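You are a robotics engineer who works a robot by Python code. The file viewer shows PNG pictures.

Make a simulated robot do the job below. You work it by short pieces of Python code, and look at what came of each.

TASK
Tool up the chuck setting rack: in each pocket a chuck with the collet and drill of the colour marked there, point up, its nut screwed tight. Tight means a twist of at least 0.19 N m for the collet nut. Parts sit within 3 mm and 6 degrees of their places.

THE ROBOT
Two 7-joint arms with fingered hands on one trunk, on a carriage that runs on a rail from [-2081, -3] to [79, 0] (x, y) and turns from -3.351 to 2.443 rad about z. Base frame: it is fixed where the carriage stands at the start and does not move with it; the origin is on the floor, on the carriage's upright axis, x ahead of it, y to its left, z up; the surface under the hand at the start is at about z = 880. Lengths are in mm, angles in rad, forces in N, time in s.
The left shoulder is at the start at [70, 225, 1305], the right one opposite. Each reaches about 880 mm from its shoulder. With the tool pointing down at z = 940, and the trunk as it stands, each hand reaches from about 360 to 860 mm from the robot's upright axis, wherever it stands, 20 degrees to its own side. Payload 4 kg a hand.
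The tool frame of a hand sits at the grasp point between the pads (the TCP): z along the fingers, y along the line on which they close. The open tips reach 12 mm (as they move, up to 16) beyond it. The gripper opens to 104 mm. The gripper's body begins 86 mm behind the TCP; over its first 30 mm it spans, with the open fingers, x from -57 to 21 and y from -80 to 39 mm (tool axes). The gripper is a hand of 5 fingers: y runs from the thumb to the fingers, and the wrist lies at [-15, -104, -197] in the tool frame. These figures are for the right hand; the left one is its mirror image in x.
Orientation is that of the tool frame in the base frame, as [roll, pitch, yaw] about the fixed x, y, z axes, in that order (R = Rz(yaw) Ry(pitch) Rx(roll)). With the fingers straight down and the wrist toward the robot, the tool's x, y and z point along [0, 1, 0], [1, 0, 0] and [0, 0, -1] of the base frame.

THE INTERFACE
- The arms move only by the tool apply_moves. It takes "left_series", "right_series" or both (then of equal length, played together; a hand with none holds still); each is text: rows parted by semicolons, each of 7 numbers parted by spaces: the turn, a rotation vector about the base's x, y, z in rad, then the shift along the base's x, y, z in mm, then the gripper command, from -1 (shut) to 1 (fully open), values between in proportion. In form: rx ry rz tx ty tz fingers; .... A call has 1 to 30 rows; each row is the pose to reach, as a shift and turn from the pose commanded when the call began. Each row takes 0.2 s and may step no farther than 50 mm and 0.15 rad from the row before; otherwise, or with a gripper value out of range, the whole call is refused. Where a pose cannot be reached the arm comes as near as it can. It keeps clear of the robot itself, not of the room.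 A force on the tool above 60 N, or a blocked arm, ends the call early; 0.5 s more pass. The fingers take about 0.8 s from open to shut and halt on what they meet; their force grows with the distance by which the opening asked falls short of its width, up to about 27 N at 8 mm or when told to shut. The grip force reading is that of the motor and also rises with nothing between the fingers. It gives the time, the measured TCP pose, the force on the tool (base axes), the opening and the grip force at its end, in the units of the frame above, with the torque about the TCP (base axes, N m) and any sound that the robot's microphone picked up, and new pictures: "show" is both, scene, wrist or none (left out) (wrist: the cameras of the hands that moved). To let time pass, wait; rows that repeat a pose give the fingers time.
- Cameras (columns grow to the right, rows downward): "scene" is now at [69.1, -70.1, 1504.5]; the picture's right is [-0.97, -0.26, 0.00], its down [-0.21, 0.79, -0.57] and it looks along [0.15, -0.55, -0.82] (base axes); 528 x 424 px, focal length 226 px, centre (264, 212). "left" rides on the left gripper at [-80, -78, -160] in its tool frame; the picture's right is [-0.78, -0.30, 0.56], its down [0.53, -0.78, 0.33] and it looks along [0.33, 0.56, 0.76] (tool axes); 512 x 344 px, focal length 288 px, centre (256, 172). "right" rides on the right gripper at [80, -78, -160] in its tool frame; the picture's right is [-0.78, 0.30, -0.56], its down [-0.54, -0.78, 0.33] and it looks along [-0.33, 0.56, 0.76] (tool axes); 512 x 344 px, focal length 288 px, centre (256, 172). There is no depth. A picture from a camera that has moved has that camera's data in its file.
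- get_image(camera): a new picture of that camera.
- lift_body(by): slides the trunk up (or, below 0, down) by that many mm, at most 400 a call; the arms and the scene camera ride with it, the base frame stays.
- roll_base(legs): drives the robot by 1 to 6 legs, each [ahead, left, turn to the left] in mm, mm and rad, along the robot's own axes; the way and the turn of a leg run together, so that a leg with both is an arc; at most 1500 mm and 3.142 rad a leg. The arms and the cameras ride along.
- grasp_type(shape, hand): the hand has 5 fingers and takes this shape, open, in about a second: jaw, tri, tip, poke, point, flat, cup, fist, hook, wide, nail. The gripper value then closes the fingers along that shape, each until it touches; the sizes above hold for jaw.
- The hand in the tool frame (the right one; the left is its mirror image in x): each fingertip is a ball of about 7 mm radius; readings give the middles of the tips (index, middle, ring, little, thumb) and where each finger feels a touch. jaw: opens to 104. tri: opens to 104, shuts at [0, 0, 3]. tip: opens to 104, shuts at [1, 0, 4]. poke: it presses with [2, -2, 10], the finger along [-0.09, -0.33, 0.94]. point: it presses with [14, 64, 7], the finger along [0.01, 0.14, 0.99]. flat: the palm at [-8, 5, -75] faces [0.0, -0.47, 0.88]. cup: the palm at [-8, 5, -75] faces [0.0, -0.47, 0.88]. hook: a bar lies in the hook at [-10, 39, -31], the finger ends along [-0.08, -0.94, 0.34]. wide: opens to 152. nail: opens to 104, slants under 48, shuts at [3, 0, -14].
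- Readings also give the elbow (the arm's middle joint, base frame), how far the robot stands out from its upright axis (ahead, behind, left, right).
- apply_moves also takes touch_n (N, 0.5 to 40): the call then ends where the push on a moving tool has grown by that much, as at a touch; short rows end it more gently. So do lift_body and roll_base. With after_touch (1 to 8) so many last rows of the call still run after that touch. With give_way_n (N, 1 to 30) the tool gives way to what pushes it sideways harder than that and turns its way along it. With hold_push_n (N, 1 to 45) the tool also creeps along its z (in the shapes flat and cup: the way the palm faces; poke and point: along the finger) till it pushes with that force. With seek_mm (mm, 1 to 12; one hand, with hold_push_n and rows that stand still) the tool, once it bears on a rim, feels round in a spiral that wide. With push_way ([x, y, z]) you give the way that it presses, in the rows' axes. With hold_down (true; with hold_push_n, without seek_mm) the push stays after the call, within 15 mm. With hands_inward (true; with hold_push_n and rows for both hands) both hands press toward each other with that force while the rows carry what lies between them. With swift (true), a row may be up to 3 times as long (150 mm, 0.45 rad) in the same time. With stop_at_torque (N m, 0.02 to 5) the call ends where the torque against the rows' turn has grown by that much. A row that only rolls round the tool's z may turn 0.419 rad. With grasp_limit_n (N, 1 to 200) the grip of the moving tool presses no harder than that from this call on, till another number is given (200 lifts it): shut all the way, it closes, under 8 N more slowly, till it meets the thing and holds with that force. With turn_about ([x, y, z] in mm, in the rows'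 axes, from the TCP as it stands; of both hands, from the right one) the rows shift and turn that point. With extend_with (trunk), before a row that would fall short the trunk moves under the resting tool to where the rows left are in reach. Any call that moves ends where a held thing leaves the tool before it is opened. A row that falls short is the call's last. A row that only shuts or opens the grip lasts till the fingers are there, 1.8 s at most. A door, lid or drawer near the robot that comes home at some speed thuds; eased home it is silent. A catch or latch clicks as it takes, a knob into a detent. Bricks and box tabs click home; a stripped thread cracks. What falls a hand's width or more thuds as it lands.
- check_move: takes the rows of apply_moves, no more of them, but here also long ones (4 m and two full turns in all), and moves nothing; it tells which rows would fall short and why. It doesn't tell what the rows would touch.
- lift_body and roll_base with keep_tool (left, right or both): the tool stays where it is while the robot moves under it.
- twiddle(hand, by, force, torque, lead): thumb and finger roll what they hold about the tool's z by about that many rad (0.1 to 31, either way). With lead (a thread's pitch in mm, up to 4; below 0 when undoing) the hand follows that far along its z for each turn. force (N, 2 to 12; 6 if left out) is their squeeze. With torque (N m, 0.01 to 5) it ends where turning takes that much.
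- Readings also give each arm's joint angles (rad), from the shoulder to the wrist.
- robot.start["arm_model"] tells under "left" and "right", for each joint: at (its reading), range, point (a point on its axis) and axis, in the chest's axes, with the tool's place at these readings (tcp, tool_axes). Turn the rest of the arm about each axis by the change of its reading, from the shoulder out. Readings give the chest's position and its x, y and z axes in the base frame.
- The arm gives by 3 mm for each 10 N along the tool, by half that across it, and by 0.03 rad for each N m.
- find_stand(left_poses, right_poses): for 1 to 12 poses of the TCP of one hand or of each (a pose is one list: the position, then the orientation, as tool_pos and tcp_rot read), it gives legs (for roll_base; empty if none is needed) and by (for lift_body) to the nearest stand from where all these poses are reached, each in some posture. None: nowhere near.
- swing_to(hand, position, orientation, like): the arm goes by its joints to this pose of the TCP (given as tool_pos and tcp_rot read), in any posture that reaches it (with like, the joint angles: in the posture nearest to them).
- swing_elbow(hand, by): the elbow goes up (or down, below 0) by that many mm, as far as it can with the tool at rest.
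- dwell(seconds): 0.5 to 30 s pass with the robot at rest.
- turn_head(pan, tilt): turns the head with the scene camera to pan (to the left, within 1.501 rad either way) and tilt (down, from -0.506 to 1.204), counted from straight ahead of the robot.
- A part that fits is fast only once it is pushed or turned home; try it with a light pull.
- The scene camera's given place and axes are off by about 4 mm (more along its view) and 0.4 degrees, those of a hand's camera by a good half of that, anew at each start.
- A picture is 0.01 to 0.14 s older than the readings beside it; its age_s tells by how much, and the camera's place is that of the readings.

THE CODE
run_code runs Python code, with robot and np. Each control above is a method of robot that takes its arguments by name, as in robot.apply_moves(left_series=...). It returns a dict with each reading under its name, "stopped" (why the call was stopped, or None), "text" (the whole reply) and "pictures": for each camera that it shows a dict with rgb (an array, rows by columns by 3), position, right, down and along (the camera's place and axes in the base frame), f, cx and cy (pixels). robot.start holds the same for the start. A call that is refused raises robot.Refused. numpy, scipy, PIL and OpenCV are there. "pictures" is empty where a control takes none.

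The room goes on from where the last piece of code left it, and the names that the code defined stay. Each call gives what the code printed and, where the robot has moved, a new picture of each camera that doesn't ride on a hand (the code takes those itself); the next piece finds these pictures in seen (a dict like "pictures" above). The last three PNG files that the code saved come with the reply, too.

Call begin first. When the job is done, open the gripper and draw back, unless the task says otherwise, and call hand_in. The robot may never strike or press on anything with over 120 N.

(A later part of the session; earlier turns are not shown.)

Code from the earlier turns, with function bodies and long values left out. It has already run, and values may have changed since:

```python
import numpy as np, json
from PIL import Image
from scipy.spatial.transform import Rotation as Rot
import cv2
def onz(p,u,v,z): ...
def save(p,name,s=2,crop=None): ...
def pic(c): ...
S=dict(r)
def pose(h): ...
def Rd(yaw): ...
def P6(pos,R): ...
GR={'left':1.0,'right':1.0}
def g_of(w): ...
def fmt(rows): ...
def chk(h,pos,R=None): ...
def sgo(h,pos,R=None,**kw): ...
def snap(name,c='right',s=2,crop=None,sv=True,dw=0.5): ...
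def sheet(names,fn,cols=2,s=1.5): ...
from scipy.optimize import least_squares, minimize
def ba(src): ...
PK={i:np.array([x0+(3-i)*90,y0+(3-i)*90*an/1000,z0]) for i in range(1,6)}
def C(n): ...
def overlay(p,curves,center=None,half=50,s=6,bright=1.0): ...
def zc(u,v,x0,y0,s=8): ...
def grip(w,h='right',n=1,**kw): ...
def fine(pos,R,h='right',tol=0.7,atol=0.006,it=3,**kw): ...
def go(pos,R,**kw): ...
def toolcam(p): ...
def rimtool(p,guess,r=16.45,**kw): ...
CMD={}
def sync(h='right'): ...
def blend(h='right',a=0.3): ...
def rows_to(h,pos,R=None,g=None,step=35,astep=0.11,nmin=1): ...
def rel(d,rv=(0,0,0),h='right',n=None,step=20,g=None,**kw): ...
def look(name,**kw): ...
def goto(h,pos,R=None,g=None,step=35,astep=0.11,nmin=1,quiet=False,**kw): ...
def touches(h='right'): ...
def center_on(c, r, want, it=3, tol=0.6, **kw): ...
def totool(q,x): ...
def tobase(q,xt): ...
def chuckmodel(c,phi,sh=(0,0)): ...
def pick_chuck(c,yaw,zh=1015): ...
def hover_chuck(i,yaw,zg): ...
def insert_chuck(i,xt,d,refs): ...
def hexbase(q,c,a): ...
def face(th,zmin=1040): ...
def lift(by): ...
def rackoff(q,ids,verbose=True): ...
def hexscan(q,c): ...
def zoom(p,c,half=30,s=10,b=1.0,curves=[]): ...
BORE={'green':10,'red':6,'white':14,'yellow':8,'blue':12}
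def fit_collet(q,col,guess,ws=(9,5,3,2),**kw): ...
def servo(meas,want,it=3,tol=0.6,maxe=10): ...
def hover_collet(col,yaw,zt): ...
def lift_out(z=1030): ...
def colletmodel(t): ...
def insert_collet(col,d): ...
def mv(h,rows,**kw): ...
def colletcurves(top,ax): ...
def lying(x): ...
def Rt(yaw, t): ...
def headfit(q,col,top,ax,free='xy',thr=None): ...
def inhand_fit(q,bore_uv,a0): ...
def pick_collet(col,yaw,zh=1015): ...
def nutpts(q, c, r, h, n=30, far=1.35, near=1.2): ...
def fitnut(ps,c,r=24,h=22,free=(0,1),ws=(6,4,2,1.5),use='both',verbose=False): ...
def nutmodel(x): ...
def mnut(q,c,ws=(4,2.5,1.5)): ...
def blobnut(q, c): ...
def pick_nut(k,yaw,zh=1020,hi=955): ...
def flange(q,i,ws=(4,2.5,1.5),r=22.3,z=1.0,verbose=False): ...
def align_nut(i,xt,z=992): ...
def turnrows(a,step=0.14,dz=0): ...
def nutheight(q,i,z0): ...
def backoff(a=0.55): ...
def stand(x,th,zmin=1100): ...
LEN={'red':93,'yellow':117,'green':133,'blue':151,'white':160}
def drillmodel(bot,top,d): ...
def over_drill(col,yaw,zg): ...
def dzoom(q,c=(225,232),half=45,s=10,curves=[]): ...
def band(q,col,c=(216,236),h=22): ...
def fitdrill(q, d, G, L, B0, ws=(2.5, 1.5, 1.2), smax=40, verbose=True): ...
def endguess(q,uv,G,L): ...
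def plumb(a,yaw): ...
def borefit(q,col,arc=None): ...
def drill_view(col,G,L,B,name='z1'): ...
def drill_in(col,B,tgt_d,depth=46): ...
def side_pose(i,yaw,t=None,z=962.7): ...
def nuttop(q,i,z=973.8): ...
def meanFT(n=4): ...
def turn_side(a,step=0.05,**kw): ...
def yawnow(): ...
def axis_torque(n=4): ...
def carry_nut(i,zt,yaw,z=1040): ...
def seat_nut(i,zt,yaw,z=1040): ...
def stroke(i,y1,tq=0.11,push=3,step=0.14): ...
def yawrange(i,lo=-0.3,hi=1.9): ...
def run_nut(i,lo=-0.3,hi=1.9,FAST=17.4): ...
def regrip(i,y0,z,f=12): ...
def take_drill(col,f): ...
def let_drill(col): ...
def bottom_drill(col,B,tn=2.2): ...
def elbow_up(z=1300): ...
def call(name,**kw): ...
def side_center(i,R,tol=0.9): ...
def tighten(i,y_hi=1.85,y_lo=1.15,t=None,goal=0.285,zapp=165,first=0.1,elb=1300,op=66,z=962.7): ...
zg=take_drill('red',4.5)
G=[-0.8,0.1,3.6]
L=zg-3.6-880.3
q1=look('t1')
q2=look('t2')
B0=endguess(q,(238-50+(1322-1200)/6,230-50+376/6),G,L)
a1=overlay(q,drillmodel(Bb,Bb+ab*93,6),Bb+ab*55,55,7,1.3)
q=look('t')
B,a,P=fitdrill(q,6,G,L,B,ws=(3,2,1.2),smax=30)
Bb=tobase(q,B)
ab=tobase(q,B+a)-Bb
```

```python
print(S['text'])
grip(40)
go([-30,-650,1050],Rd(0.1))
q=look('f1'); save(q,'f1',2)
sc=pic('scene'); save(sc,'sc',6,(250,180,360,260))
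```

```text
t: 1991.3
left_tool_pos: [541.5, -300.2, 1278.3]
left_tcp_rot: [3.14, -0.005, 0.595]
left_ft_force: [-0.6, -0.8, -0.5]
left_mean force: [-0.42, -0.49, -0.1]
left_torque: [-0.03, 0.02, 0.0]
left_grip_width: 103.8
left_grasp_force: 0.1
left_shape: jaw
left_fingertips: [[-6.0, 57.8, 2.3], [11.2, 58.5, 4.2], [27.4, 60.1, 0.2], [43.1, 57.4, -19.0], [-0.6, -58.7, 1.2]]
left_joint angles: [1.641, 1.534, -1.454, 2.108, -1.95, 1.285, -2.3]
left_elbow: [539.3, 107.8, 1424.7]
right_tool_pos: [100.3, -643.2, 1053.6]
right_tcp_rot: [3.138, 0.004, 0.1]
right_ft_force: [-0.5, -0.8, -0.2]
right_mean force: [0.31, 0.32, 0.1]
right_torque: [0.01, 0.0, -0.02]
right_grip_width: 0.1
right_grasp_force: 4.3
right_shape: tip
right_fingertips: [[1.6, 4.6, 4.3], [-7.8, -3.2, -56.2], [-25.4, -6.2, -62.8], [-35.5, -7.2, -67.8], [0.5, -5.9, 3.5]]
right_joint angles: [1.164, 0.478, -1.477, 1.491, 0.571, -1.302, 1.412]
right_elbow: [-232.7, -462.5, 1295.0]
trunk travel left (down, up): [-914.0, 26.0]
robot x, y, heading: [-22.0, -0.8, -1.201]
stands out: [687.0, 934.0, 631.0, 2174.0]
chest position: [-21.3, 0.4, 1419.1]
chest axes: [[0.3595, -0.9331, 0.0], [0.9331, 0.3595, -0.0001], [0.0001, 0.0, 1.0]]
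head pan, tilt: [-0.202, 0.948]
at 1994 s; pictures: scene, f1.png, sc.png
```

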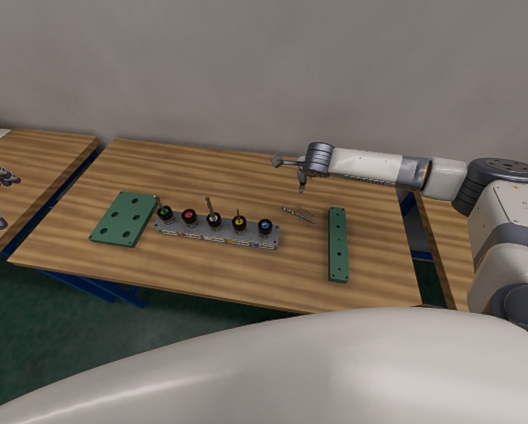

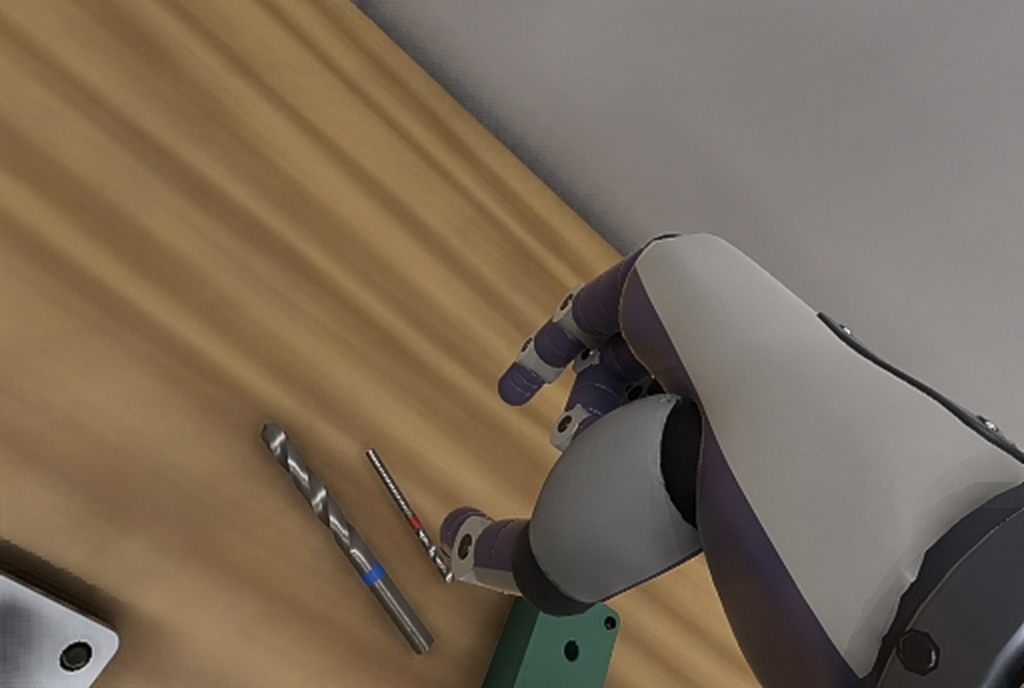

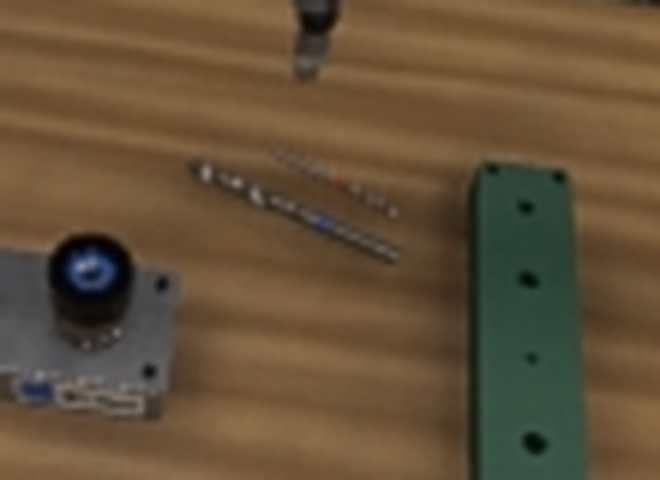

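```python
q=C('f1')
print('red shank',onz(q,370/2,452/2,883.3),'pt',onz(q,451/2,581/2,883.3))
print('blue pt',onz(q,266/2,425/2,886.3),'shank',onz(q,425/2,648/2,886.3))
print(LEN,BORE)
```

```text
red shank [ -30.938 -684.968  883.3  ] pt [-113.552 -648.528  883.3  ]
blue pt [  25.675 -663.54   886.3  ] shank [-114.604 -610.605  886.3  ]
{'red': 93, 'yellow': 117, 'green': 133, 'blue': 151, 'white': 160} {'green': 10, 'red': 6, 'white': 14, 'yellow': 8, 'blue': 12}
at 1994 s; pictures: none, as the robot has not moved
```

```python
RS=np.array([-30.9,-685.0,883.3]); ru=np.array([-113.6+30.9,-648.5+685,0]); ru/=np.linalg.norm(ru); ryaw=np.arctan2(-ru[1],-ru[0]); print(ru,ryaw)
pk=RS+ru*52
for y2 in (1.0,1.3,1.57):
    LP=[P6(np.r_[pk[:2],888],Rd(ryaw)),P6([339,-514,1040],Rt(y2,-1.57)),P6([339,-514,990],Rt(y2,-1.57)),P6([-40,-560,1000],Rt(y2,-1.57))]
    print(y2,robot.find_stand(left_poses=LP)['text'])
am=robot.start['arm_model']['left']
print(am)
```

```text
[-0.915  0.404  0.   ] -0.4156409364720453
1.0 legs: [[0.0, 0.0, -0.524]]
by: -200.0
1.3 legs: [[0.0, 0.0, -0.524]]
by: -200.0
1.57 legs: [[-5.6, -14.6, 0.0], [0.0, 0.0, -0.524]]
by: -200.0
{'at': [1.82143, 0.19618, -1.56294, 2.00137, -1.95302, 1.66696, -1.3563], 'range': [[-1.15192, 2.96706], [-0.40143, 2.56563], [-2.56563, 2.56563], [0.03491, 2.51327], [-2.86234, 2.86234], [-2.00713, 2.00713], [-3.00197, 3.00197]], 'point': [[70.0, 155.0, 0.0], [70.0, 225.0, 0.0], [166.9, 244.9, 24.8], [396.8, 271.6, 83.8], [392.4, 167.4, 83.5], [343.0, -44.3, 72.5], [376.1, -44.3, 28.6]], 'axis': [[0.0, -1.0, 0.0], [-0.248, 0.0, 0.9688], [-0.9502, -0.1948, -0.2433], [0.2495, -0.0077, -0.9683], [0.2268, 0.9726, 0.0507], [0.7804, -0.2126, 0.588], [-0.6017, -0.0001, 0.7987]], 'slides': [False, False, False, False, False, False, False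], 'tcp': [447.4, -59.3, -124.7], 'tool_axes': [[-0.0003, 1.0, -0.0001], [1.0, 0.0003, -0.0001], [-0.0001, -0.0001, -1.0]]}
at 1994 s; pictures: scene
```

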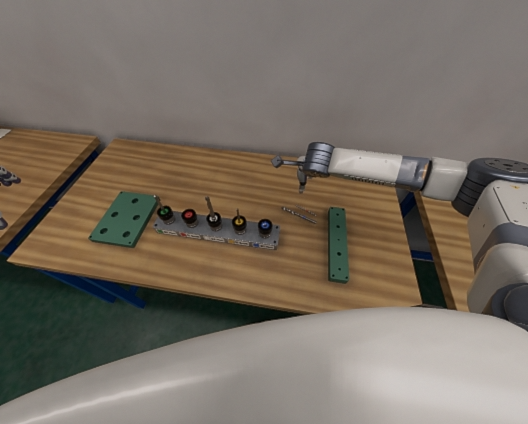

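```python
AM=robot.start['arm_model']
def fk(h,qj,chest=None):
    m=AM[h]; R=Rot.identity(); t=np.zeros(3); pts=[]
    for i in range(7):
        p=np.array(m['point'][i]); ax=np.array(m['axis'][i]); ax=ax/np.linalg.norm(ax)
        pts.append(R.apply(p)+t)
        Ri=Rot.from_rotvec(ax*(qj[i]-m['at'][i])); t=R.apply(p-Ri.apply(p))+t; R=R*Ri
    tcp=R.apply(m['tcp'])+t; Rt_=R*Rot.from_matrix(np.array(m['tool_axes']).T)
    if chest is None: cp=np.array(S['chest position']); Rc=Rot.from_matrix(np.array(S['chest axes']).T)
    else: cp=np.array([chest[0],0,chest[2]]); Rc=Rot.from_rotvec([0,0,chest[1]])
    return Rc.apply(tcp)+cp,Rc*Rt_,Rc.apply(np.array(pts))+cp
for h in ('left','right'):
    p,R,pts=fk(h,S[h+'_joint angles']); print(h,p-pose(h)[0],(R*pose(h)[1].inv()).magnitude(),pts[3],S[h+'_elbow'],pts[5],pts[6])
def ik(h,pos,R,q0,chest=None,elz=None):
    lo,hi=np.array(AM[h]['range']).T; q0=np.clip(q0,lo+1e-3,hi-1e-3)
    def f(q):
        p,Rr,pts=fk(h,q,chest); r=np.r_[(p-pos),(Rr*R.inv()).as_rotvec()*200,(q-q0)*0.5]
        return r if elz is None else np.r_[r,(pts[3][2]-elz)*0.05]
    o=least_squares(f,q0,bounds=(lo,hi)); p,Rr,pts=fk(h,o.x,chest)
    return o.x,np.linalg.norm(o.fun[:6]),pts,np.minimum(o.x-lo,hi-o.x).min()
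def path(h,poses,q0,chest,elz=None,n=4):
    q=np.array(q0); p0,R0,_=fk(h,q,chest)
    for k,(p,R) in enumerate(poses):
        p=np.array(p,float); worst=0
        for s in np.linspace(0,1,n+1)[1:]:
            q,e,pts,mg=ik(h,p0+(p-p0)*s,Rot.from_rotvec((R*R0.inv()).as_rotvec()*s)*R0,q,chest,elz if np.ndim(elz)==0 else elz[k]); worst=max(worst,e)
        print(p.round(),'err',round(worst,1),'margin',round(mg,2),'q',q.round(2),'elbow',pts[3].round(),'wrist',pts[5].round()); p0,R0=p,R
    return q
for ch in [(-22,-1.725,1220),(40,-1.6,1280),(40,-1.8,1280)]:
    print(ch)
    path('left',[(np.r_[pk[:2],1000],Rd(ryaw)),(np.r_[pk[:2],888],Rd(ryaw)),([-60,-600,980],Rd(0.6)),([-60,-580,1000],Rt(1.3,-1.57)),([0,-470,1050],Rt(1.3,-1.57)),([339,-470,1050],Rt(1.3,-1.57)),([339,-514,1000],Rt(1.3,-1.57))],S['left_joint angles'],ch,elz=ch[2]-100)
```

```text
left [-0.124 -0.731 -1.291] 0.0013694949283428 [ 541.725  106.177 1422.007] [539.3, 107.8, 1424.7] [ 493.35  -206.403 1474.627] [ 512.135 -233.739 1430.779]
right [-0.303 -0.76  -0.949] 0.0011515112963641758 [-350.614 -437.898 1315.031] [-348.8, -438.9, 1316.7] [ -56.998 -546.854 1246.62 ] [ -53.737 -579.816 1202.738]
(-22, -1.725, 1220)
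[ -78. -664. 1000.] err 0.0 margin 0.52 q [ 1.23  0.38 -1.12  1.47 -2.35  1.34 -2.44] elbow [ 250. -424. 1120.] wrist [ -23. -575. 1197.]
[ -78. -664.  888.] err 0.0 margin 0.52 q [ 1.25  0.41 -1.48  1.38 -2.34  1.02 -2.27] elbow [ 257. -422. 1120.] wrist [ -23. -575. 1085.]
[ -60. -600.  980.] err 0.0 margin 0.03 q [ 1.25  0.23 -1.28  1.54 -2.54  1.98 -1.35] elbow [ 200. -429. 1120.] wrist [-107. -505. 1177.]
[ -60. -580. 1000.] err 0.4 margin 0.0 q [ 1.69 -0.16 -2.49  1.73 -2.46  2.01  1.1 ] elbow [  71. -422. 1244.] wrist [-108. -362.  985.]
[   0. -470. 1050.] err 1.5 margin 0.0 q [ 1.98 -0.4  -2.56  2.2  -1.97  2.01  1.61] elbow [   5. -369. 1328.] wrist [ -48. -252. 1034.]
[ 339. -470. 1050.] err 106.6 margin 0.0 q [ 2.    1.1  -2.57  2.51 -2.86  2.01  0.72] elbow [ 461. -302. 1273.] wrist [ 184. -321. 1113.]
[ 339. -514. 1000.] err 105.3 margin 0.0 q [ 1.8   0.92 -2.57  2.3  -2.86  2.01  0.93] elbow [ 418. -354. 1252.] wrist [ 174. -354. 1044.]
(40, -1.6, 1280)
[ -78. -664. 1000.] err 0.0 margin 0.44 q [ 1.26  0.04 -1.31  1.12 -2.37  1.14 -2.42] elbow [ 247. -402. 1180.] wrist [ -23. -575. 1197.]
[ -78. -664.  888.] err 0.0 margin 0.39 q [ 1.28 -0.01 -1.73  0.94 -2.23  0.8  -2.26] elbow [ 229. -400. 1180.] wrist [ -23. -575. 1085.]
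[ -60. -600.  980.] err 0.0 margin 0.24 q [ 1.26 -0.12 -1.45  1.15 -2.54  1.76 -1.33] elbow [ 194. -395. 1180.] wrist [-107. -505. 1177.]
[ -60. -580. 1000.] err 0.1 margin 0.0 q [ 1.32 -0.3  -2.3   1.28 -2.86  1.97  0.76] elbow [ 140. -380. 1188.] wrist [-108. -362.  985.]
[   0. -470. 1050.] err 27.8 margin 0.0 q [ 1.77 -0.4  -2.45  1.92 -2.26  2.01  1.29] elbow [ 109. -377. 1326.] wrist [ -32. -263. 1062.]
[ 339. -470. 1050.] err 79.8 margin 0.0 q [ 1.77  0.66 -2.57  2.38 -2.86  2.01  1.  ] elbow [ 454. -355. 1319.] wrist [ 221. -297. 1107.]
[ 339. -514. 1000.] err 78.2 margin 0.0 q [ 1.6   0.52 -2.57  2.1  -2.86  2.01  1.1 ] elbow [ 414. -381. 1272.] wrist [ 208. -334. 1031.]
(40, -1.8, 1280)
[ -78. -664. 1000.] err 0.0 margin 0.49 q [ 1.24  0.35 -1.31  1.39 -2.38  1.2  -2.27] elbow [ 270. -444. 1180.] wrist [ -23. -575. 1197.]
[ -78. -664.  888.] err 0.0 margin 0.5 q [ 1.27  0.31 -1.69  1.23 -2.36  0.88 -2.08] elbow [ 255. -445. 1180.] wrist [ -23. -575. 1085.]
[ -60. -600.  980.] err 0.0 margin 0.16 q [ 1.26  0.17 -1.45  1.4  -2.47  1.85 -1.2 ] elbow [ 208. -443. 1180.] wrist [-107. -505. 1177.]
[ -60. -580. 1000.] err 0.2 margin 0.0 q [ 1.49 -0.23 -2.49  1.46 -2.5   2.01  1.05] elbow [  83. -417. 1236.] wrist [-108. -362.  985.]
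[   0. -470. 1050.] err 14.2 margin 0.0 q [ 1.8  -0.4  -2.57  1.99 -1.98  2.01  1.53] elbow [  35. -383. 1335.] wrist [ -45. -257. 1051.]
[ 339. -470. 1050.] err 104.0 margin 0.0 q [ 1.81  1.   -2.57  2.49 -2.86  2.01  0.9 ] elbow [ 474. -369. 1309.] wrist [ 213. -317. 1129.]
[ 339. -514. 1000.] err 101.2 margin 0.0 q [ 1.6   0.81 -2.57  2.2  -2.86  2.01  1.1 ] elbow [ 421. -410. 1270.] wrist [ 202. -353. 1043.]
at 1994 s; pictures: none, as the robot has not moved
```

```python
import time
def rodr(ax,a):
    K=np.array([[0,-ax[2],ax[1]],[ax[2],0,-ax[0]],[-ax[1],ax[0],0]]); return np.eye(3)+np.sin(a)*K+(1-np.cos(a))*K@K
MD={h:dict(P=np.array(AM[h]['point'],float),A=np.array(AM[h]['axis'])/np.linalg.norm(AM[h]['axis'],axis=1)[:,None],at=np.array(AM[h]['at']),tcp=np.array(AM[h]['tcp']),T=Rot.from_matrix(np.array(AM[h]['tool_axes']).T).as_matrix(),lo=np.array(AM[h]['range'])[:,0],hi=np.array(AM[h]['range'])[:,1]) for h in ('left','right')}
def fk2(h,q,ch):
    m=MD[h]; R=rodr([0,0,1],ch[1]); t=np.array([ch[0],0,ch[2]],float); pts=np.zeros((7,3)); axs=np.zeros((7,3))
    for i in range(7):
        p=m['P'][i]; pts[i]=R@p+t; axs[i]=R@m['A'][i]; Ri=rodr(m['A'][i],q[i]-m['at'][i]); t=R@(p-Ri@p)+t; R=R@Ri
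    return R@m['tcp']+t,R@m['T'],pts,axs
def ik2(h,pos,R,q0,ch,it=40):
    m=MD[h]; q=np.clip(q0,m['lo'],m['hi']); Rm=R.as_matrix()
    for k in range(it):
        p,Rr,pts,axs=fk2(h,q,ch); e=np.r_[pos-p,cv2.Rodrigues(Rm@Rr.T)[0].ravel()*200]
        if np.linalg.norm(e)<0.2: break
        J=np.vstack([np.cross(axs,p-pts).T,axs.T*200]); dq=J.T@np.linalg.solve(J@J.T+np.eye(6)*100,e)
        dq*=min(1,0.5/np.abs(dq).max()); q=np.clip(q+dq,m['lo'],m['hi'])
    return q,np.linalg.norm(e),pts,np.minimum(q-m['lo'],m['hi']-q).min()
rng=np.random.default_rng(0)
def sols(h,pos,R,ch,n=25):
    m=MD[h]; out=[]
    for k in range(n):
        q,e,pts,mg=ik2(h,np.array(pos,float),R,rng.uniform(m['lo']*0.8+m['hi']*0.2,m['hi']*0.8+m['lo']*0.2),ch)
        if e<0.5: out.append((mg,q,pts))
    return sorted(out,key=lambda s:-s[0])
t0=time.time()
for ch in [(-22,-1.725,1220),(-22,-1.725,1420),(60,-1.4,1420),(-150,-1.5,1350)]:
    for y2 in (0.8,1.2,1.7,-1.3):
        ss=[s for s in sols('left',[339,-514,1010],Rt(y2,-1.57),ch,20) if s[2][3][2]>1000]
        print(ch,y2,len(ss),[(round(s[0],2),s[1].round(1).tolist(),s[2][3].round().tolist()) for s in ss[:2]])
print(time.time()-t0)
```

```text
(-22, -1.725, 1220) 0.8 9 [(np.float64(0.42), [-0.7, 0.7, 0.5, 2.1, 2.2, -0.0, 0.2], [427.0, 20.0, 1009.0]), (np.float64(0.42), [0.1, 1.7, -1.1, 2.1, -1.3, -1.1, -2.0], [523.0, -160.0, 1257.0])]
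(-22, -1.725, 1220) 1.2 1 [(np.float64(0.0), [2.8, 1.6, 2.6, 2.3, 2.3, 1.4, 0.7], [524.0, -167.0, 1202.0])]
(-22, -1.725, 1220) 1.7 4 [(np.float64(0.1), [0.2, 1.2, -0.9, 2.3, 2.5, 1.9, 0.2], [486.0, -188.0, 1074.0]), (np.float64(0.1), [0.2, 1.2, -0.9, 2.3, 2.5, 1.9, 0.2], [486.0, -190.0, 1076.0])]
(-22, -1.725, 1220) -1.3 0 []
(-22, -1.725, 1420) 0.8 13 [(np.float64(0.78), [-0.4, 1.0, -0.5, 1.5, 1.2, 0.8, 1.3], [472.0, -93.0, 1230.0]), (np.float64(0.77), [0.4, 1.2, -1.6, 1.5, -1.4, -1.2, -1.9], [488.0, -203.0, 1288.0])]
(-22, -1.725, 1420) 1.2 16 [(np.float64(0.7), [-0.4, 0.6, -0.2, 1.6, 1.5, 0.8, 0.7], [401.0, -33.0, 1162.0]), (np.float64(0.7), [-0.5, 0.3, 0.1, 1.6, 1.1, 0.5, 0.9], [318.0, 2.0, 1123.0])]
(-22, -1.725, 1420) 1.7 6 [(np.float64(0.7), [-0.3, 0.3, -0.1, 1.6, 1.7, 1.1, 0.3], [298.0, -43.0, 1103.0]), (np.float64(0.37), [-0.0, 0.8, -0.8, 1.6, 2.2, 1.6, 0.5], [411.0, -150.0, 1166.0])]
(-22, -1.725, 1420) -1.3 0 []
(60, -1.4, 1420) 0.8 16 [(np.float64(1.03), [0.5, 0.8, -1.4, 1.5, 1.6, 0.8, 1.0], [546.0, -103.0, 1203.0]), (np.float64(1.03), [0.1, 0.7, -0.8, 1.5, 1.2, 0.5, 1.0], [506.0, -42.0, 1154.0])]
(60, -1.4, 1420) 1.2 12 [(np.float64(0.58), [-0.2, 0.2, -0.3, 1.6, 1.2, 0.4, 0.6], [343.0, 14.0, 1086.0]), (np.float64(0.57), [-0.2, 0.2, -0.3, 1.6, 1.2, 0.4, 0.6], [339.0, 14.0, 1085.0])]
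(60, -1.4, 1420) 1.7 8 [(np.float64(0.65), [0.1, 0.2, -0.8, 1.4, 1.8, 1.4, 0.2], [371.0, -72.0, 1091.0]), (np.float64(0.37), [0.4, 0.4, -1.2, 1.4, 2.1, 1.6, 0.4], [427.0, -134.0, 1124.0])]
(60, -1.4, 1420) -1.3 0 []
(-150, -1.5, 1350) 0.8 13 [(np.float64(1.06), [0.6, 1.3, -1.5, 1.4, -1.8, -0.9, -1.5], [401.0, -102.0, 1248.0]), (np.float64(1.05), [-0.1, 1.0, -0.4, 1.4, 0.8, 0.6, 1.9], [369.0, -34.0, 1172.0])]
(-150, -1.5, 1350) 1.2 15 [(np.float64(0.89), [-0.3, 0.5, 0.2, 1.6, 1.1, 0.2, 1.1], [243.0, 14.0, 1059.0]), (np.float64(0.89), [0.4, 1.2, -1.2, 1.6, 2.0, 1.0, 1.0], [395.0, -85.0, 1226.0])]
(-150, -1.5, 1350) 1.7 11 [(np.float64(0.83), [-0.1, 0.6, -0.2, 1.7, 2.0, 1.0, 0.2], [254.0, -21.0, 1060.0]), (np.float64(0.46), [-0.1, 0.1, 0.3, 1.7, 1.7, 0.4, -0.0], [102.0, -31.0, 1011.0])]
(-150, -1.5, 1350) -1.3 0 []
4.059658050537109
at 1994 s; pictures: none, as the robot has not moved
```

```python
def ik3(h,pos,R,q0,ch,it=25,bias=0.03):
    m=MD[h]; q=np.clip(q0,m['lo'],m['hi']); Rm=R.as_matrix(); mid=(m['lo']+m['hi'])/2; hw=(m['hi']-m['lo'])/2
    for k in range(it):
        p,Rr,pts,axs=fk2(h,q,ch); e=np.r_[pos-p,cv2.Rodrigues(Rm@Rr.T)[0].ravel()*200]
        J=np.vstack([np.cross(axs,p-pts).T,axs.T*200]); Ji=J.T@np.linalg.inv(J@J.T+np.eye(6)*30); dq=Ji@e
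        if k<it-8:
            g=-((q-mid)/hw)**5*3; g[5]+=np.sign(q[5])*np.exp(-(q[5]/0.6)**2)*2
            dq+=(np.eye(7)-Ji@J)@g*bias
        dq*=min(1,0.3/np.abs(dq).max()); q=np.clip(q+dq,m['lo'],m['hi'])
    return q,np.linalg.norm(e),pts,np.minimum(q-m['lo'],m['hi']-q).min()
def path(h,poses,q0,ch,n=6):
    q=np.array(q0,float); p0,R0=None,None
    for k,(p,R) in enumerate(poses):
        p=np.array(p,float); worst=0; wm=9; w6=9
        if p0 is None: p0,R0=p,R
        for s in np.linspace(0,1,n+1)[1:]:
            q,e,pts,mg=ik3(h,p0+(p-p0)*s,Rot.from_rotvec((R*R0.inv()).as_rotvec()*s)*R0,q,ch); worst=max(worst,e); wm=min(wm,mg); w6=min(w6,abs(q[5]))
        print(p.round(),'err',round(worst,1),'marg',round(wm,2),'q6min',round(w6,2),'q',q.round(2),'elb',pts[3].round(),'wr',pts[5].round()); p0,R0=p,R
    return q
PL=[(np.r_[pk[:2],1000],Rd(ryaw)),(np.r_[pk[:2],888],Rd(ryaw)),([-70,-640,980],Rd(0.1)),([-60,-600,1000],Rt(0.5,-0.8)),([-60,-580,1010],Rt(0.8,-1.57)),([0,-470,1050],Rt(0.9,-1.57)),([339,-470,1050],Rt(1.1,-1.57)),([339,-514,1000],Rt(1.1,-1.57))]
for ch in [(-20,-1.55,1330),(-60,-1.6,1320),(-120,-1.5,1300)]:
    print(ch); path('left',PL,[1.25,0.41,-1.48,1.38,0.8,-1.02,0.87],ch)
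```

```text
(-20, -1.55, 1330)
[ -78. -664. 1000.] err 0.0 marg 0.52 q6min 0.99 q [ 1.17  0.11 -1.33  1.16  0.75 -1.04  0.66] elb [ 232. -380. 1203.] wr [ -23. -575. 1197.]
[ -78. -664.  888.] err 0.0 marg 0.42 q6min 0.84 q [ 0.98  0.02 -1.27  0.92  0.6  -0.84  0.57] elb [ 200. -351. 1145.] wr [ -23. -575. 1085.]
[ -70. -640.  980.] err 0.0 marg 0.44 q6min 0.94 q [ 1.05  0.04 -1.26  1.22  0.39 -1.38  1.2 ] elb [ 206. -365. 1167.] wr [ -65. -535. 1177.]
[ -60. -600. 1000.] err 0.0 marg 0.51 q6min 1.11 q [ 0.59  0.26 -0.97  1.72 -0.04 -1.11  1.86] elb [ 281. -258. 1059.] wr [  23. -436. 1127.]
[ -60. -580. 1010.] err 0.0 marg 0.01 q6min 0.45 q [ 0.06 -0.02 -0.63  1.58 -1.42 -0.49  2.99] elb [ 187. -104.  992.] wr [   3. -366.  995.]
[   0. -470. 1050.] err 0.0 marg 0.04 q6min 0.57 q [-0.21  0.17 -0.72  2.02 -1.36 -0.71  2.86] elb [249. -10. 997.] wr [  41. -251. 1035.]
[ 339. -470. 1050.] err 0.0 marg 0.1 q6min 0.1 q [-0.48  0.25  0.25  2.08 -0.35 -0.1   2.26] elb [ 293.   71. 1030.] wr [ 335. -247. 1035.]
[ 339. -514. 1000.] err 0.0 marg 0.47 q6min 0.01 q [-0.32  0.19  0.22  1.84  0.11  0.01  1.71] elb [ 274.   23. 1008.] wr [ 335. -291.  985.]
(-60, -1.6, 1320)
[ -78. -664. 1000.] err 0.0 marg 0.7 q6min 1.01 q [ 1.17  0.3  -1.31  1.32  0.78 -1.07  0.67] elb [ 236. -385. 1195.] wr [ -23. -575. 1197.]
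[ -78. -664.  888.] err 0.0 marg 0.61 q6min 0.9 q [ 0.95  0.21 -1.23  1.12  0.61 -0.9   0.58] elb [ 208. -356. 1131.] wr [ -23. -575. 1085.]
[ -70. -640.  980.] err 0.0 marg 0.57 q6min 0.99 q [ 1.02  0.21 -1.2   1.4   0.4  -1.43  1.18] elb [ 207. -369. 1150.] wr [ -65. -535. 1177.]
[ -60. -600. 1000.] err 0.0 marg 0.62 q6min 1.11 q [ 0.53  0.4  -0.87  1.84  0.02 -1.11  1.83] elb [ 276. -253. 1052.] wr [  23. -436. 1127.]
[ -60. -580. 1010.] err 0.0 marg 0.15 q6min 0.11 q [-0.12 -0.25 -0.22  1.71 -1.15 -0.11  2.44] elb [ 74. -53. 992.] wr [   3. -366.  995.]
[   0. -470. 1050.] err 0.0 marg 0.18 q6min 0.14 q [-0.36  0.12 -0.48  2.13 -1.31 -0.52  2.77] elb [198.  26. 997.] wr [  41. -251. 1035.]
[ 339. -470. 1050.] err 0.0 marg 0.21 q6min 0.06 q [-0.54  0.32  0.39  2.06 -0.08 -0.06  2.12] elb [ 281.   69. 1036.] wr [ 335. -247. 1035.]
[ 339. -514. 1000.] err 0.0 marg 0.49 q6min 0.01 q [-0.38  0.3   0.31  1.83  0.3   0.03  1.65] elb [ 272.   22. 1013.] wr [ 335. -291.  985.]
(-120, -1.5, 1300)
[ -78. -664. 1000.] err 0.0 marg 0.7 q6min 1.0 q [ 1.2   0.3  -1.29  1.32  0.87 -1.06  0.54] elb [ 213. -357. 1186.] wr [ -23. -575. 1197.]
[ -78. -664.  888.] err 0.0 marg 0.62 q6min 0.9 q [ 0.98  0.22 -1.22  1.13  0.71 -0.9   0.45] elb [ 185. -333. 1119.] wr [ -23. -575. 1085.]
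[ -70. -640.  980.] err 0.0 marg 0.6 q6min 0.98 q [ 1.06  0.23 -1.2   1.42  0.47 -1.4   1.09] elb [ 191. -345. 1142.] wr [ -65. -535. 1177.]
[ -60. -600. 1000.] err 0.0 marg 0.65 q6min 1.07 q [ 0.6   0.45 -0.88  1.86  0.17 -1.07  1.74] elb [ 257. -230. 1048.] wr [  23. -436. 1127.]
[ -60. -580. 1010.] err 0.0 marg 0.32 q6min 0.2 q [-0.06 -0.08 -0.32  1.77 -0.64 -0.2   2.1 ] elb [ 76. -55. 961.] wr [   3. -366.  995.]
[   0. -470. 1050.] err 0.0 marg 0.32 q6min 0.22 q [-0.4   0.01 -0.29  2.2  -0.69 -0.28  2.14] elb [100.  60. 979.] wr [  41. -251. 1035.]
code131:9: RuntimeWarning: divide by zero encountered in scalar divide
  dq*=min(1,0.3/np.abs(dq).max()); q=np.clip(q+dq,m['lo'],m['hi'])
[ 339. -470. 1050.] err 0.0 marg 0.29 q6min 0.07 q [-0.45  0.52  0.35  1.97  0.28 -0.07  1.9 ] elb [ 276.   68. 1029.] wr [ 335. -247. 1035.]
[ 339. -514. 1000.] err 0.0 marg 0.58 q6min 0.0 q [-0.28  0.5   0.22  1.75  0.56  0.02  1.55] elb [ 270.   22. 1009.] wr [ 335. -291.  985.]
at 1994 s; pictures: none, as the robot has not moved
```

```python
go([-60,-600,1200],Rd(0.4))
stand(-60,-1.6,1190)
lift(1320-S['chest position'][2])
print(S['left_tool_pos'],S['left_elbow'],S['right_tool_pos'],S['right_elbow'])
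call('grasp_type',shape='nail',hand='left'); GR['left']=1; call('dwell',seconds=0.5); sync('left')
print(S['left_fingertips'],S['left_joint angles'],S['left_grip_width'])
print(chk('left',[250,-480,1200],Rd(0.0)))
```

```text
base [-61.4, 0.2, -1.599] [-327.2, -536.4, 1199.4] [-585.6, -221.9, 1382.0] [-58.5, -0.5, 1417.3]
chest [-57.9, -0.1, 1321.0] [-328.7, -535.9, 1101.5]
[343.9, -494.7, 1182.0] [502.0, -120.8, 1325.1] [-328.7, -535.9, 1101.5] [-585.1, -220.0, 1287.2]
[[-1.0, 58.0, 2.3], [9.1, -4.2, -47.4], [25.0, -7.2, -55.3], [36.2, -7.9, -60.3], [0.5, -60.6, 1.2]] [1.644, 1.534, -1.457, 2.11, -1.948, 1.286, -2.302] 97.8
every row is in reach
left fingertips at the last pose, as now bent (base frame): [[250.0, -537.0, 1199.0], [259.0, -475.0, 1248.0], [275.0, -472.0, 1256.0], [286.0, -471.0, 1262.0], [250.0, -419.0, 1199.0]]
at 2003 s; pictures: scene
```

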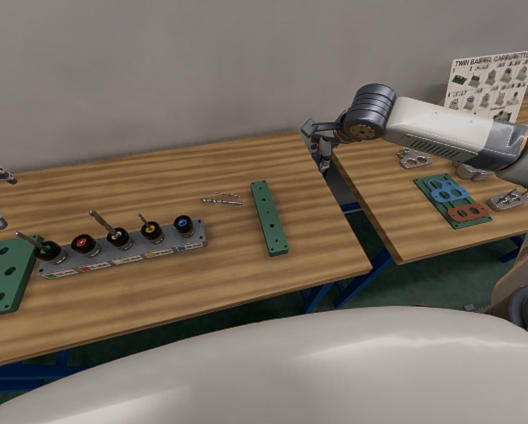

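```python
CH=lambda:(S['chest position'][0],S['robot x, y, heading'][2],S['chest position'][2])
sgo('left',[300,-490,1230],Rd(0.1),g=g_of(40))
print(S['left_joint angles'],S['left_elbow'])
tp=np.array([150,-560,1200.]); 
qq,e,pts,mg=ik3('left',tp,Rd(-0.1),np.array([1.5,0.9,-1.4,1.8,1.0,-1.2,0.8]),CH()); print(qq,e,pts[3])
r=call('swing_to',hand='left',position=list(tp),orientation=list(Rd(-0.1).as_euler('xyz')),like=list(map(float,qq)))
call('dwell',seconds=0.5); sync('left'); print(r['stopped'],S['left_tool_pos'],S['left_tcp_rot'],S['left_joint angles'],S['left_elbow'],S['left_fingertips'],S['left_grip_width'])
def chkpath(h,poses):
    p0,R0=CMD[h]; rows=[]
    for p,R in poses: rows.append(list((R*R0.inv()).as_rotvec())+list(np.array(p,float)-p0)+[GR[h]])
    return robot.check_move(**{h+'_series':fmt(rows)})['text']
print(chkpath('left',[([-40,-620,1130],Rd(-0.3))]+PL))
snap('l0',c='left')
```

```text
t=2006.0 pos=[299.7, -489.7, 1230.9] rot=[3.139, -0.007, 0.104] F=[0.6, -0.6, 0.4] T=[0.01, 0.02, 0.01] w=46.4 gf=9.7 stop=None {}
[1.714, 1.452, -1.363, 2.142, -1.847, 1.415, -2.32] [497.8, -145.5, 1333.5]
[ 1.591  1.004 -1.352  2.006  1.164 -1.39   0.936] 2.5421149729252077e-13 [ 435.439 -283.077 1328.613]
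None [149.0, -559.5, 1201.0] [3.139, 0.0, -0.102] [1.52, 1.002, -1.272, 2.014, 1.138, -1.419, 0.922] [434.2, -284.5, 1317.7] [[-1.3, 26.9, -14.5], [9.1, -4.2, -47.4], [25.0, -7.2, -55.3], [36.5, -8.1, -62.0], [-2.1, -28.2, -16.0]] 40.8
every row is in reach
left fingertips at the last pose, as now bent (base frame): [[370.0, -514.0, 1000.0], [358.0, -471.0, 990.0], [359.0, -462.0, 974.0], [361.0, -456.0, 963.0], [322.0, -488.0, 1001.0]]
at 2012 s; pictures: scene, l0.png
```

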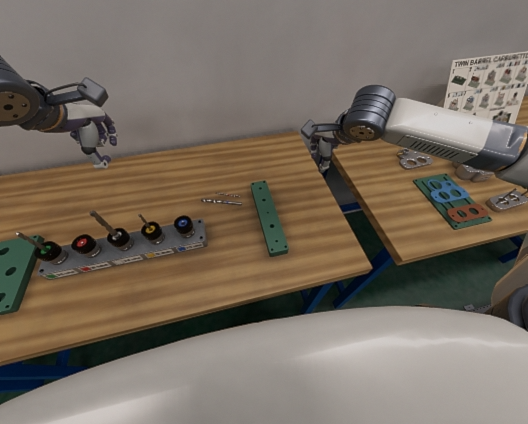

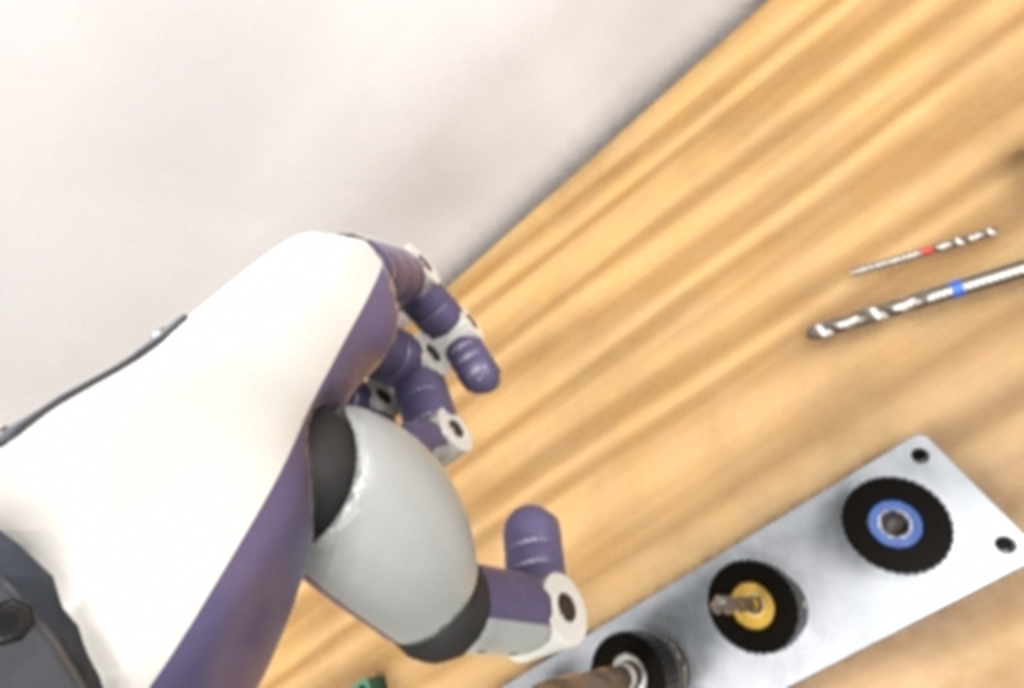

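```python
def lgo(p,R,**kw):
    r=sgo('left',p,R,quiet=True,**kw); print(np.round(S['left_tool_pos']),'q',np.round(S['left_joint angles'],2),'elb',np.round(S['left_elbow']),r['stopped'],S.get('left_touch'),'t',S['t'])
    if r['stopped']: raise RuntimeError(r['stopped'])
    return r
lgo([-40,-620,1130],Rd(-0.3))
lgo(np.r_[pk[:2],1000],Rd(ryaw)); snap('l1',c='left',sv=False)
lgo([-80,-640,1000],Rd(0.1))
lgo([-90,-610,1030],Rt(0.5,-0.8),astep=0.08)
lgo([-90,-590,1050],Rt(0.8,-1.57),astep=0.08)
lgo([0,-460,1050],Rt(0.9,-1.57),step=20)
snap('l2',c='left')
```

```text
[ -38. -620. 1128.] q [ 1.47  0.48 -1.41  1.66  0.98 -1.29  0.94] elb [ 295. -391. 1288.] None None t 2014.0
[ -78. -665.  999.] q [ 1.28  0.32 -1.5   1.31  0.88 -0.98  0.76] elb [ 241. -395. 1232.] None None t 2015.6
[ -79. -641.  999.] q [ 1.26  0.24 -1.5   1.4   0.64 -1.36  1.38] elb [ 215. -400. 1218.] None None t 2017.6
[ -89. -610. 1029.] q [ 0.93  0.47 -1.29  1.81  0.15 -1.17  2.2 ] elb [ 292. -335. 1140.] None None t 2020.6
[ -90. -590. 1050.] q [ 0.26  0.23 -0.86  1.75 -1.06 -0.8   2.91] elb [ 224. -179. 1001.] None None t 2023.2
[   1. -460. 1048.] q [-0.22  0.38 -0.72  2.14 -1.29 -0.83  2.92] elb [ 277.  -25. 1003.] None None t 2025.3
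at 2026 s; pictures: scene, l2.png
```

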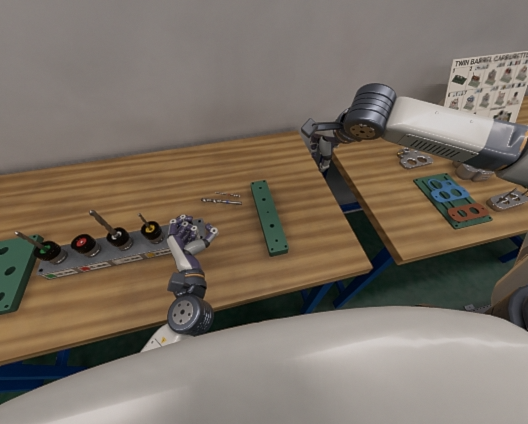

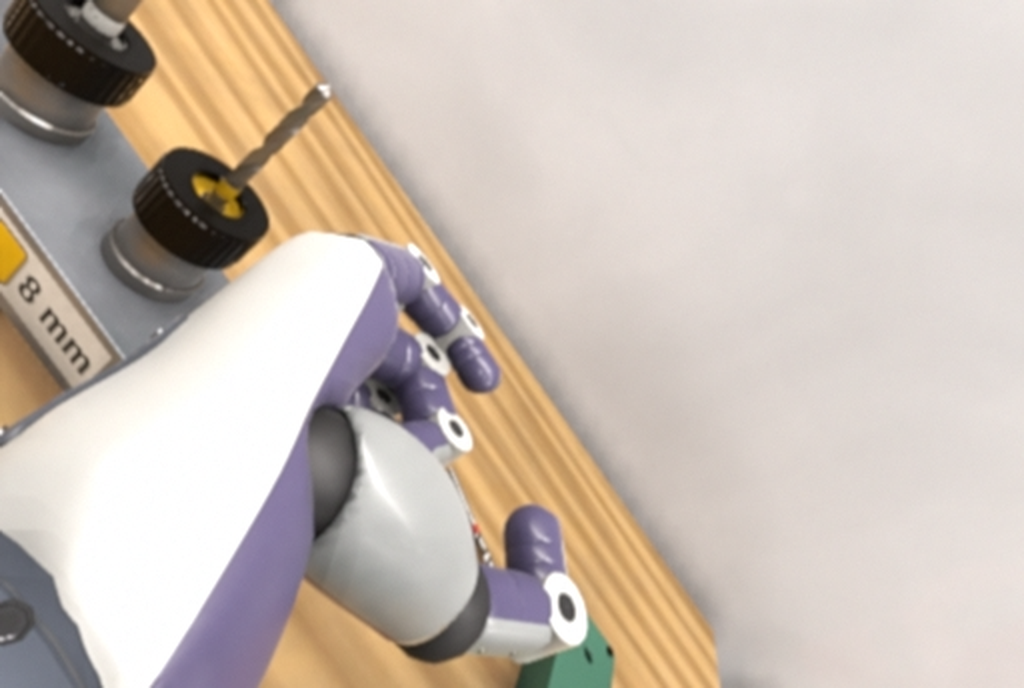

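```python
for x,y in [(110,1.0),(220,1.05),(339,1.1)]:
    lgo([x,-455,1050],Rt(y,-1.57),step=15)
lgo([339,-500,1045],Rt(1.1,-1.57),step=10,touch_n=3)
lgo([339,-526,1030],Rt(1.1,-1.57),step=10,touch_n=3)
snap('l3',c='left')
print(chk('left',[339,-526,995],Rt(1.1,-1.57)))
```

```text
[ 111. -454. 1050.] q [-0.46  0.42 -0.36  2.23 -1.28 -0.64  3.01] elb [ 300.   42. 1029.] None None t 2027.8
[ 222. -455. 1049.] q [-0.59  0.25  0.11  2.21 -1.04 -0.22  2.88] elb [ 254.   90. 1037.] None None t 2029.8
[ 341. -456. 1049.] q [-0.6   0.33  0.39  2.08 -0.66 -0.04  2.72] elb [ 288.   83. 1047.] None None t 2031.8
[ 340. -501. 1045.] q [-0.46  0.38  0.32  1.99 -0.54 -0.1   2.58] elb [ 296.   41. 1030.] None None t 2034.1
[ 340. -527. 1029.] q [-0.37  0.36  0.29  1.89 -0.55 -0.07  2.55] elb [ 294.   14. 1021.] None None t 2035.7
every row is in reach
left fingertips at the last pose, as now bent (base frame): [[370.0, -526.0, 995.0], [358.0, -483.0, 985.0], [359.0, -474.0, 969.0], [361.0, -468.0, 958.0], [322.0, -500.0, 996.0]]
at 2036 s; pictures: scene, l3.png
```

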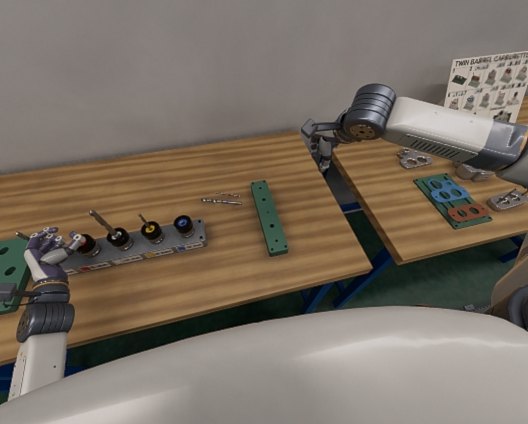

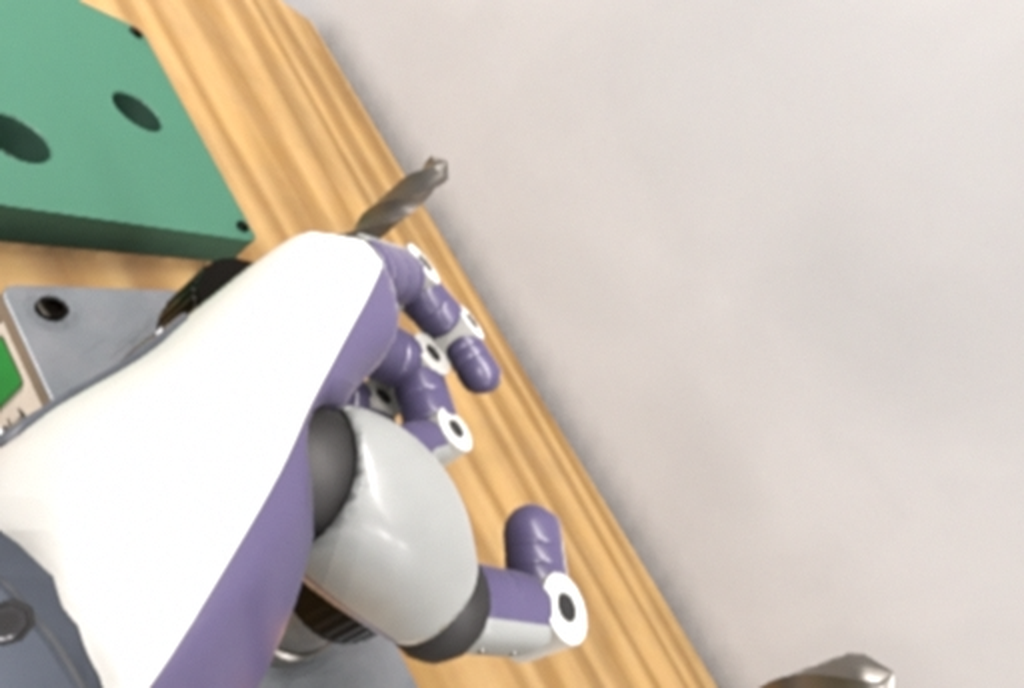

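```python
HS=np.array([(0,0,0,15),(0,28,-35,18),(0,-30,-35,18),(-25,10,-45,25),(-15,-10,-85,52),(-15,-40,-120,50),(-15,-70,-160,45),(-15,-104,-197,55),(80,-78,-160,30),(40,-90,-170,25)],float)
def spheres(h,pos,R,elbow=None):
    P=HS[:,:3]*([1,1,1] if h=='right' else [-1,1,1]); W=R.apply(P)+pos; r=HS[:,3].copy()
    if elbow is not None:
        W=np.vstack([W,np.linspace(W[7],elbow,8)[1:]]); r=np.r_[r,[48]*7]
    return W,r
TIPZ={1:1061,2:975,3:1087,4:1044,5:975}
def obst():
    O=[];r=[]
    for i in range(1,6):
        O.append([*PK[i][:2],955]); r.append(31)
        for z in np.arange(980,TIPZ[i],10): O.append([*PK[i][:2],z]); r.append(8)
    return np.array(O),np.array(r)
def clear(A,B): return (np.linalg.norm(A[0][:,None]-B[0][None],axis=2)-A[1][:,None]-B[1][None]).min()
CAMT={'right':(np.array([80,-78,-160.]),np.array([[-0.78,0.30,-0.56],[-0.54,-0.78,0.33],[-0.33,0.56,0.76]])),'left':(np.array([-80,-78,-160.]),np.array([[-0.78,-0.30,0.56],[0.53,-0.78,0.33],[0.33,0.56,0.76]]))}
def obs_pose(h,X,az,el,D,roll,uv):
    c,M=CAMT[h]; dt=M.T@np.array([(uv[0]-256)/288,(uv[1]-172)/288,1]); dt/=np.linalg.norm(dt)
    db=np.array([np.cos(az)*np.cos(el),np.sin(az)*np.cos(el),-np.sin(el)])
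    R0,_=Rot.align_vectors([db,[0,0,-1]],[dt,[0,0,1]],weights=[1e4,1]); R=Rot.from_rotvec(db*roll)*R0
    return np.array(X)-db*D-R.apply(c),R
def find_obs(h,X,az,el,ch,other,Ds=(200,240,280,320),q0=None,minc=25):
    out=[]; OB=obst(); q0=np.array(S[h+'_joint angles'] if q0 is None else q0)
    for D in Ds:
        for uv in [(110,170),(170,90),(150,250),(240,70)]:
            u=uv if h=='right' else (512-uv[0],uv[1])
            for roll in np.arange(-2.4,2.5,0.4):
                p,R=obs_pose(h,X,az,el,D,roll,u); A=spheres(h,p,R)
                if clear(A,OB)<minc or (A[0][:,2]-A[1]).min()<905 or clear(A,other)<minc+10: continue
                q,e,pts,mg=ik3(h,p,R,q0,ch,it=22)
                if e>0.5 or mg<0.15: continue
                A=spheres(h,p,R,pts[3]); c=min(clear(A,OB),clear(A,other)-10)
                if c<minc: continue
                out.append((np.abs(q-q0).sum()-3*min(mg,0.5),D,u,round(roll,1),round(c),round(mg,2),p,R,q))
        if out: break
    return sorted(out,key=lambda o:o[0])
X=np.r_[PK[2][:2],972]; oth=spheres('left',*pose('left'),np.array(S['left_elbow']))
OBS={}
t0=time.time()
for az,el in [(-0.6,0.45),(-0.3,0.5),(0.3,0.55),(0.6,0.55),(0.3,0.8)]:
    o=find_obs('right',X,az,el,CH(),oth); OBS[az,el]=o
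    print(az,el,len(o),[(x[1:6],x[6].round(),x[8].round(1)) for x in o[:2]])
print(time.time()-t0,S['right_joint angles'])
```

```text
-0.6 0.45 3 [((280, (240, 70), np.float64(1.6), 30, np.float64(0.33)), array([ 272., -382.,  959.]), array([ 0.6, -0.1, -1.4,  1.4,  0.3, -0.4,  1.9])), ((280, (170, 90), np.float64(1.6), 40, np.float64(0.32)), array([ 254., -395.,  944.]), array([ 0.5, -0.1, -1.3,  1.5,  0. , -0.6,  2.2]))]
-0.3 0.5 1 [((240, (110, 170), np.float64(2.4), 33, np.float64(0.18)), array([ 274., -423.,  950.]), array([ 0.5, -0.2, -1.2,  1.3,  0.4, -0.9,  2.6]))]
0.3 0.55 1 [((320, (150, 250), np.float64(2.4), 36, np.float64(0.16)), array([ 211., -587.,  996.]), array([ 0.9, -0.2, -1. ,  0.6,  1.8, -0.7,  0.2]))]
0.6 0.55 0 []
0.3 0.8 1 [((320, (150, 250), np.float64(2.4), 39, np.float64(0.19)), array([ 220., -584., 1031.]), array([ 1.1, -0.2, -1.2,  0.8,  1.4, -0.7,  0.8]))]
4.339102506637573 [1.342, 1.101, -1.368, 2.061, 0.951, -1.232, 0.991]
at 2036 s; pictures: none, as the robot has not moved
```

```python
for ch in [(65,-1.6,1320),(65,-1.35,1320)]:
    print(ch)
    for y2 in (0.8,1.1,1.4):
        q,e,pts,mg=ik3('left',np.array([339,-526,1030.]),Rt(y2,-1.57),np.array(S['left_joint angles']),ch,it=40); print('  left',y2,round(e,1),round(mg,2),q.round(2),pts[3].round())
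    for az,el in [(-0.6,0.45),(-0.35,0.5),(0.3,0.55),(0.6,0.55),(0.9,0.55)]:
        o=find_obs('right',X,az,el,ch,oth,Ds=(240,280,320)); OBS[ch,az,el]=o
        print(az,el,len(o),[(x[1:6],x[6].round(),x[8].round(1)) for x in o[:1]])
```

```text
(65, -1.6, 1320)
  left 0.8 0.0 0.55 [-0.35  0.45  0.06  1.96 -0.13 -0.03  2.14] [ 438.    7. 1026.]
  left 1.1 0.0 0.44 [-0.33  0.04  0.15  2.03 -0.51 -0.16  2.16] [307.  16. 993.]
  left 1.4 0.0 0.02 [-0.26 -0.38  0.24  2.01 -1.32 -0.16  2.59] [ 168.  -10. 1008.]
-0.6 0.45 4 [((280, (240, 70), np.float64(1.6), 30, np.float64(0.68)), array([ 272., -382.,  959.]), array([ 0.6,  0.3, -1.3,  1.7,  0.5, -0.4,  1.8]))]
-0.35 0.5 1 [((240, (110, 170), np.float64(2.4), 29, np.float64(0.39)), array([ 279., -420.,  950.]), array([ 0.5,  0.1, -1.2,  1.7,  0.4, -1. ,  2.6]))]
0.3 0.55 1 [((280, (150, 250), np.float64(2.0), 40, np.float64(0.26)), array([ 257., -593.,  989.]), array([ 0.9, -0.1, -0.9,  0.5,  2. , -0.9, -0.4]))]
0.6 0.55 1 [((320, (240, 70), np.float64(-2.0), 32, np.float64(0.15)), array([ 292., -587., 1130.]), array([ 1.2, -0.1, -1. ,  0.9,  1.9, -1.2,  2.8]))]
0.9 0.55 0 []
(65, -1.35, 1320)
  left 0.8 0.0 0.68 [-0.04  0.47 -0.31  1.83 -0.14 -0.07  2.14] [ 446.    6. 1013.]
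  left 1.1 0.0 0.48 [-0.15  0.08 -0.14  1.9  -0.56 -0.2   2.17] [316.  15. 982.]
  left 1.4 0.0 0.23 [-0.15 -0.08 -0.22  1.87 -1.35 -0.47  2.77] [263.   5. 982.]
-0.6 0.45 4 [((280, (110, 170), np.float64(-1.6), 32, np.float64(0.51)), array([ 293., -480., 1101.]), array([ 1.4,  0.4, -1.8,  2. ,  0. , -0.6,  0.1]))]
-0.35 0.5 1 [((240, (110, 170), np.float64(2.4), 29, np.float64(0.24)), array([ 279., -420.,  950.]), array([ 0.4,  0.3, -1. ,  1.9,  0.3, -1. ,  2.8]))]
0.3 0.55 13 [((240, (110, 170), np.float64(0.8), 41, np.float64(0.57)), array([ 270., -602.,  951.]), array([ 0.9,  0.2, -1. ,  0.8,  2. , -0.9, -0.6]))]
0.6 0.55 4 [((280, (110, 170), np.float64(1.6), 35, np.float64(0.56)), array([ 222., -590.,  950.]), array([ 1. ,  0.2, -1.1,  0.6,  2. , -1.2, -0. ]))]
0.9 0.55 1 [((280, (110, 170), np.float64(2.4), 25, np.float64(0.23)), array([ 209., -569.,  976.]), array([ 1.2, -0. , -1.2,  0.3,  1.9, -1.6,  0.5]))]
at 2036 s; pictures: none, as the robot has not moved
```

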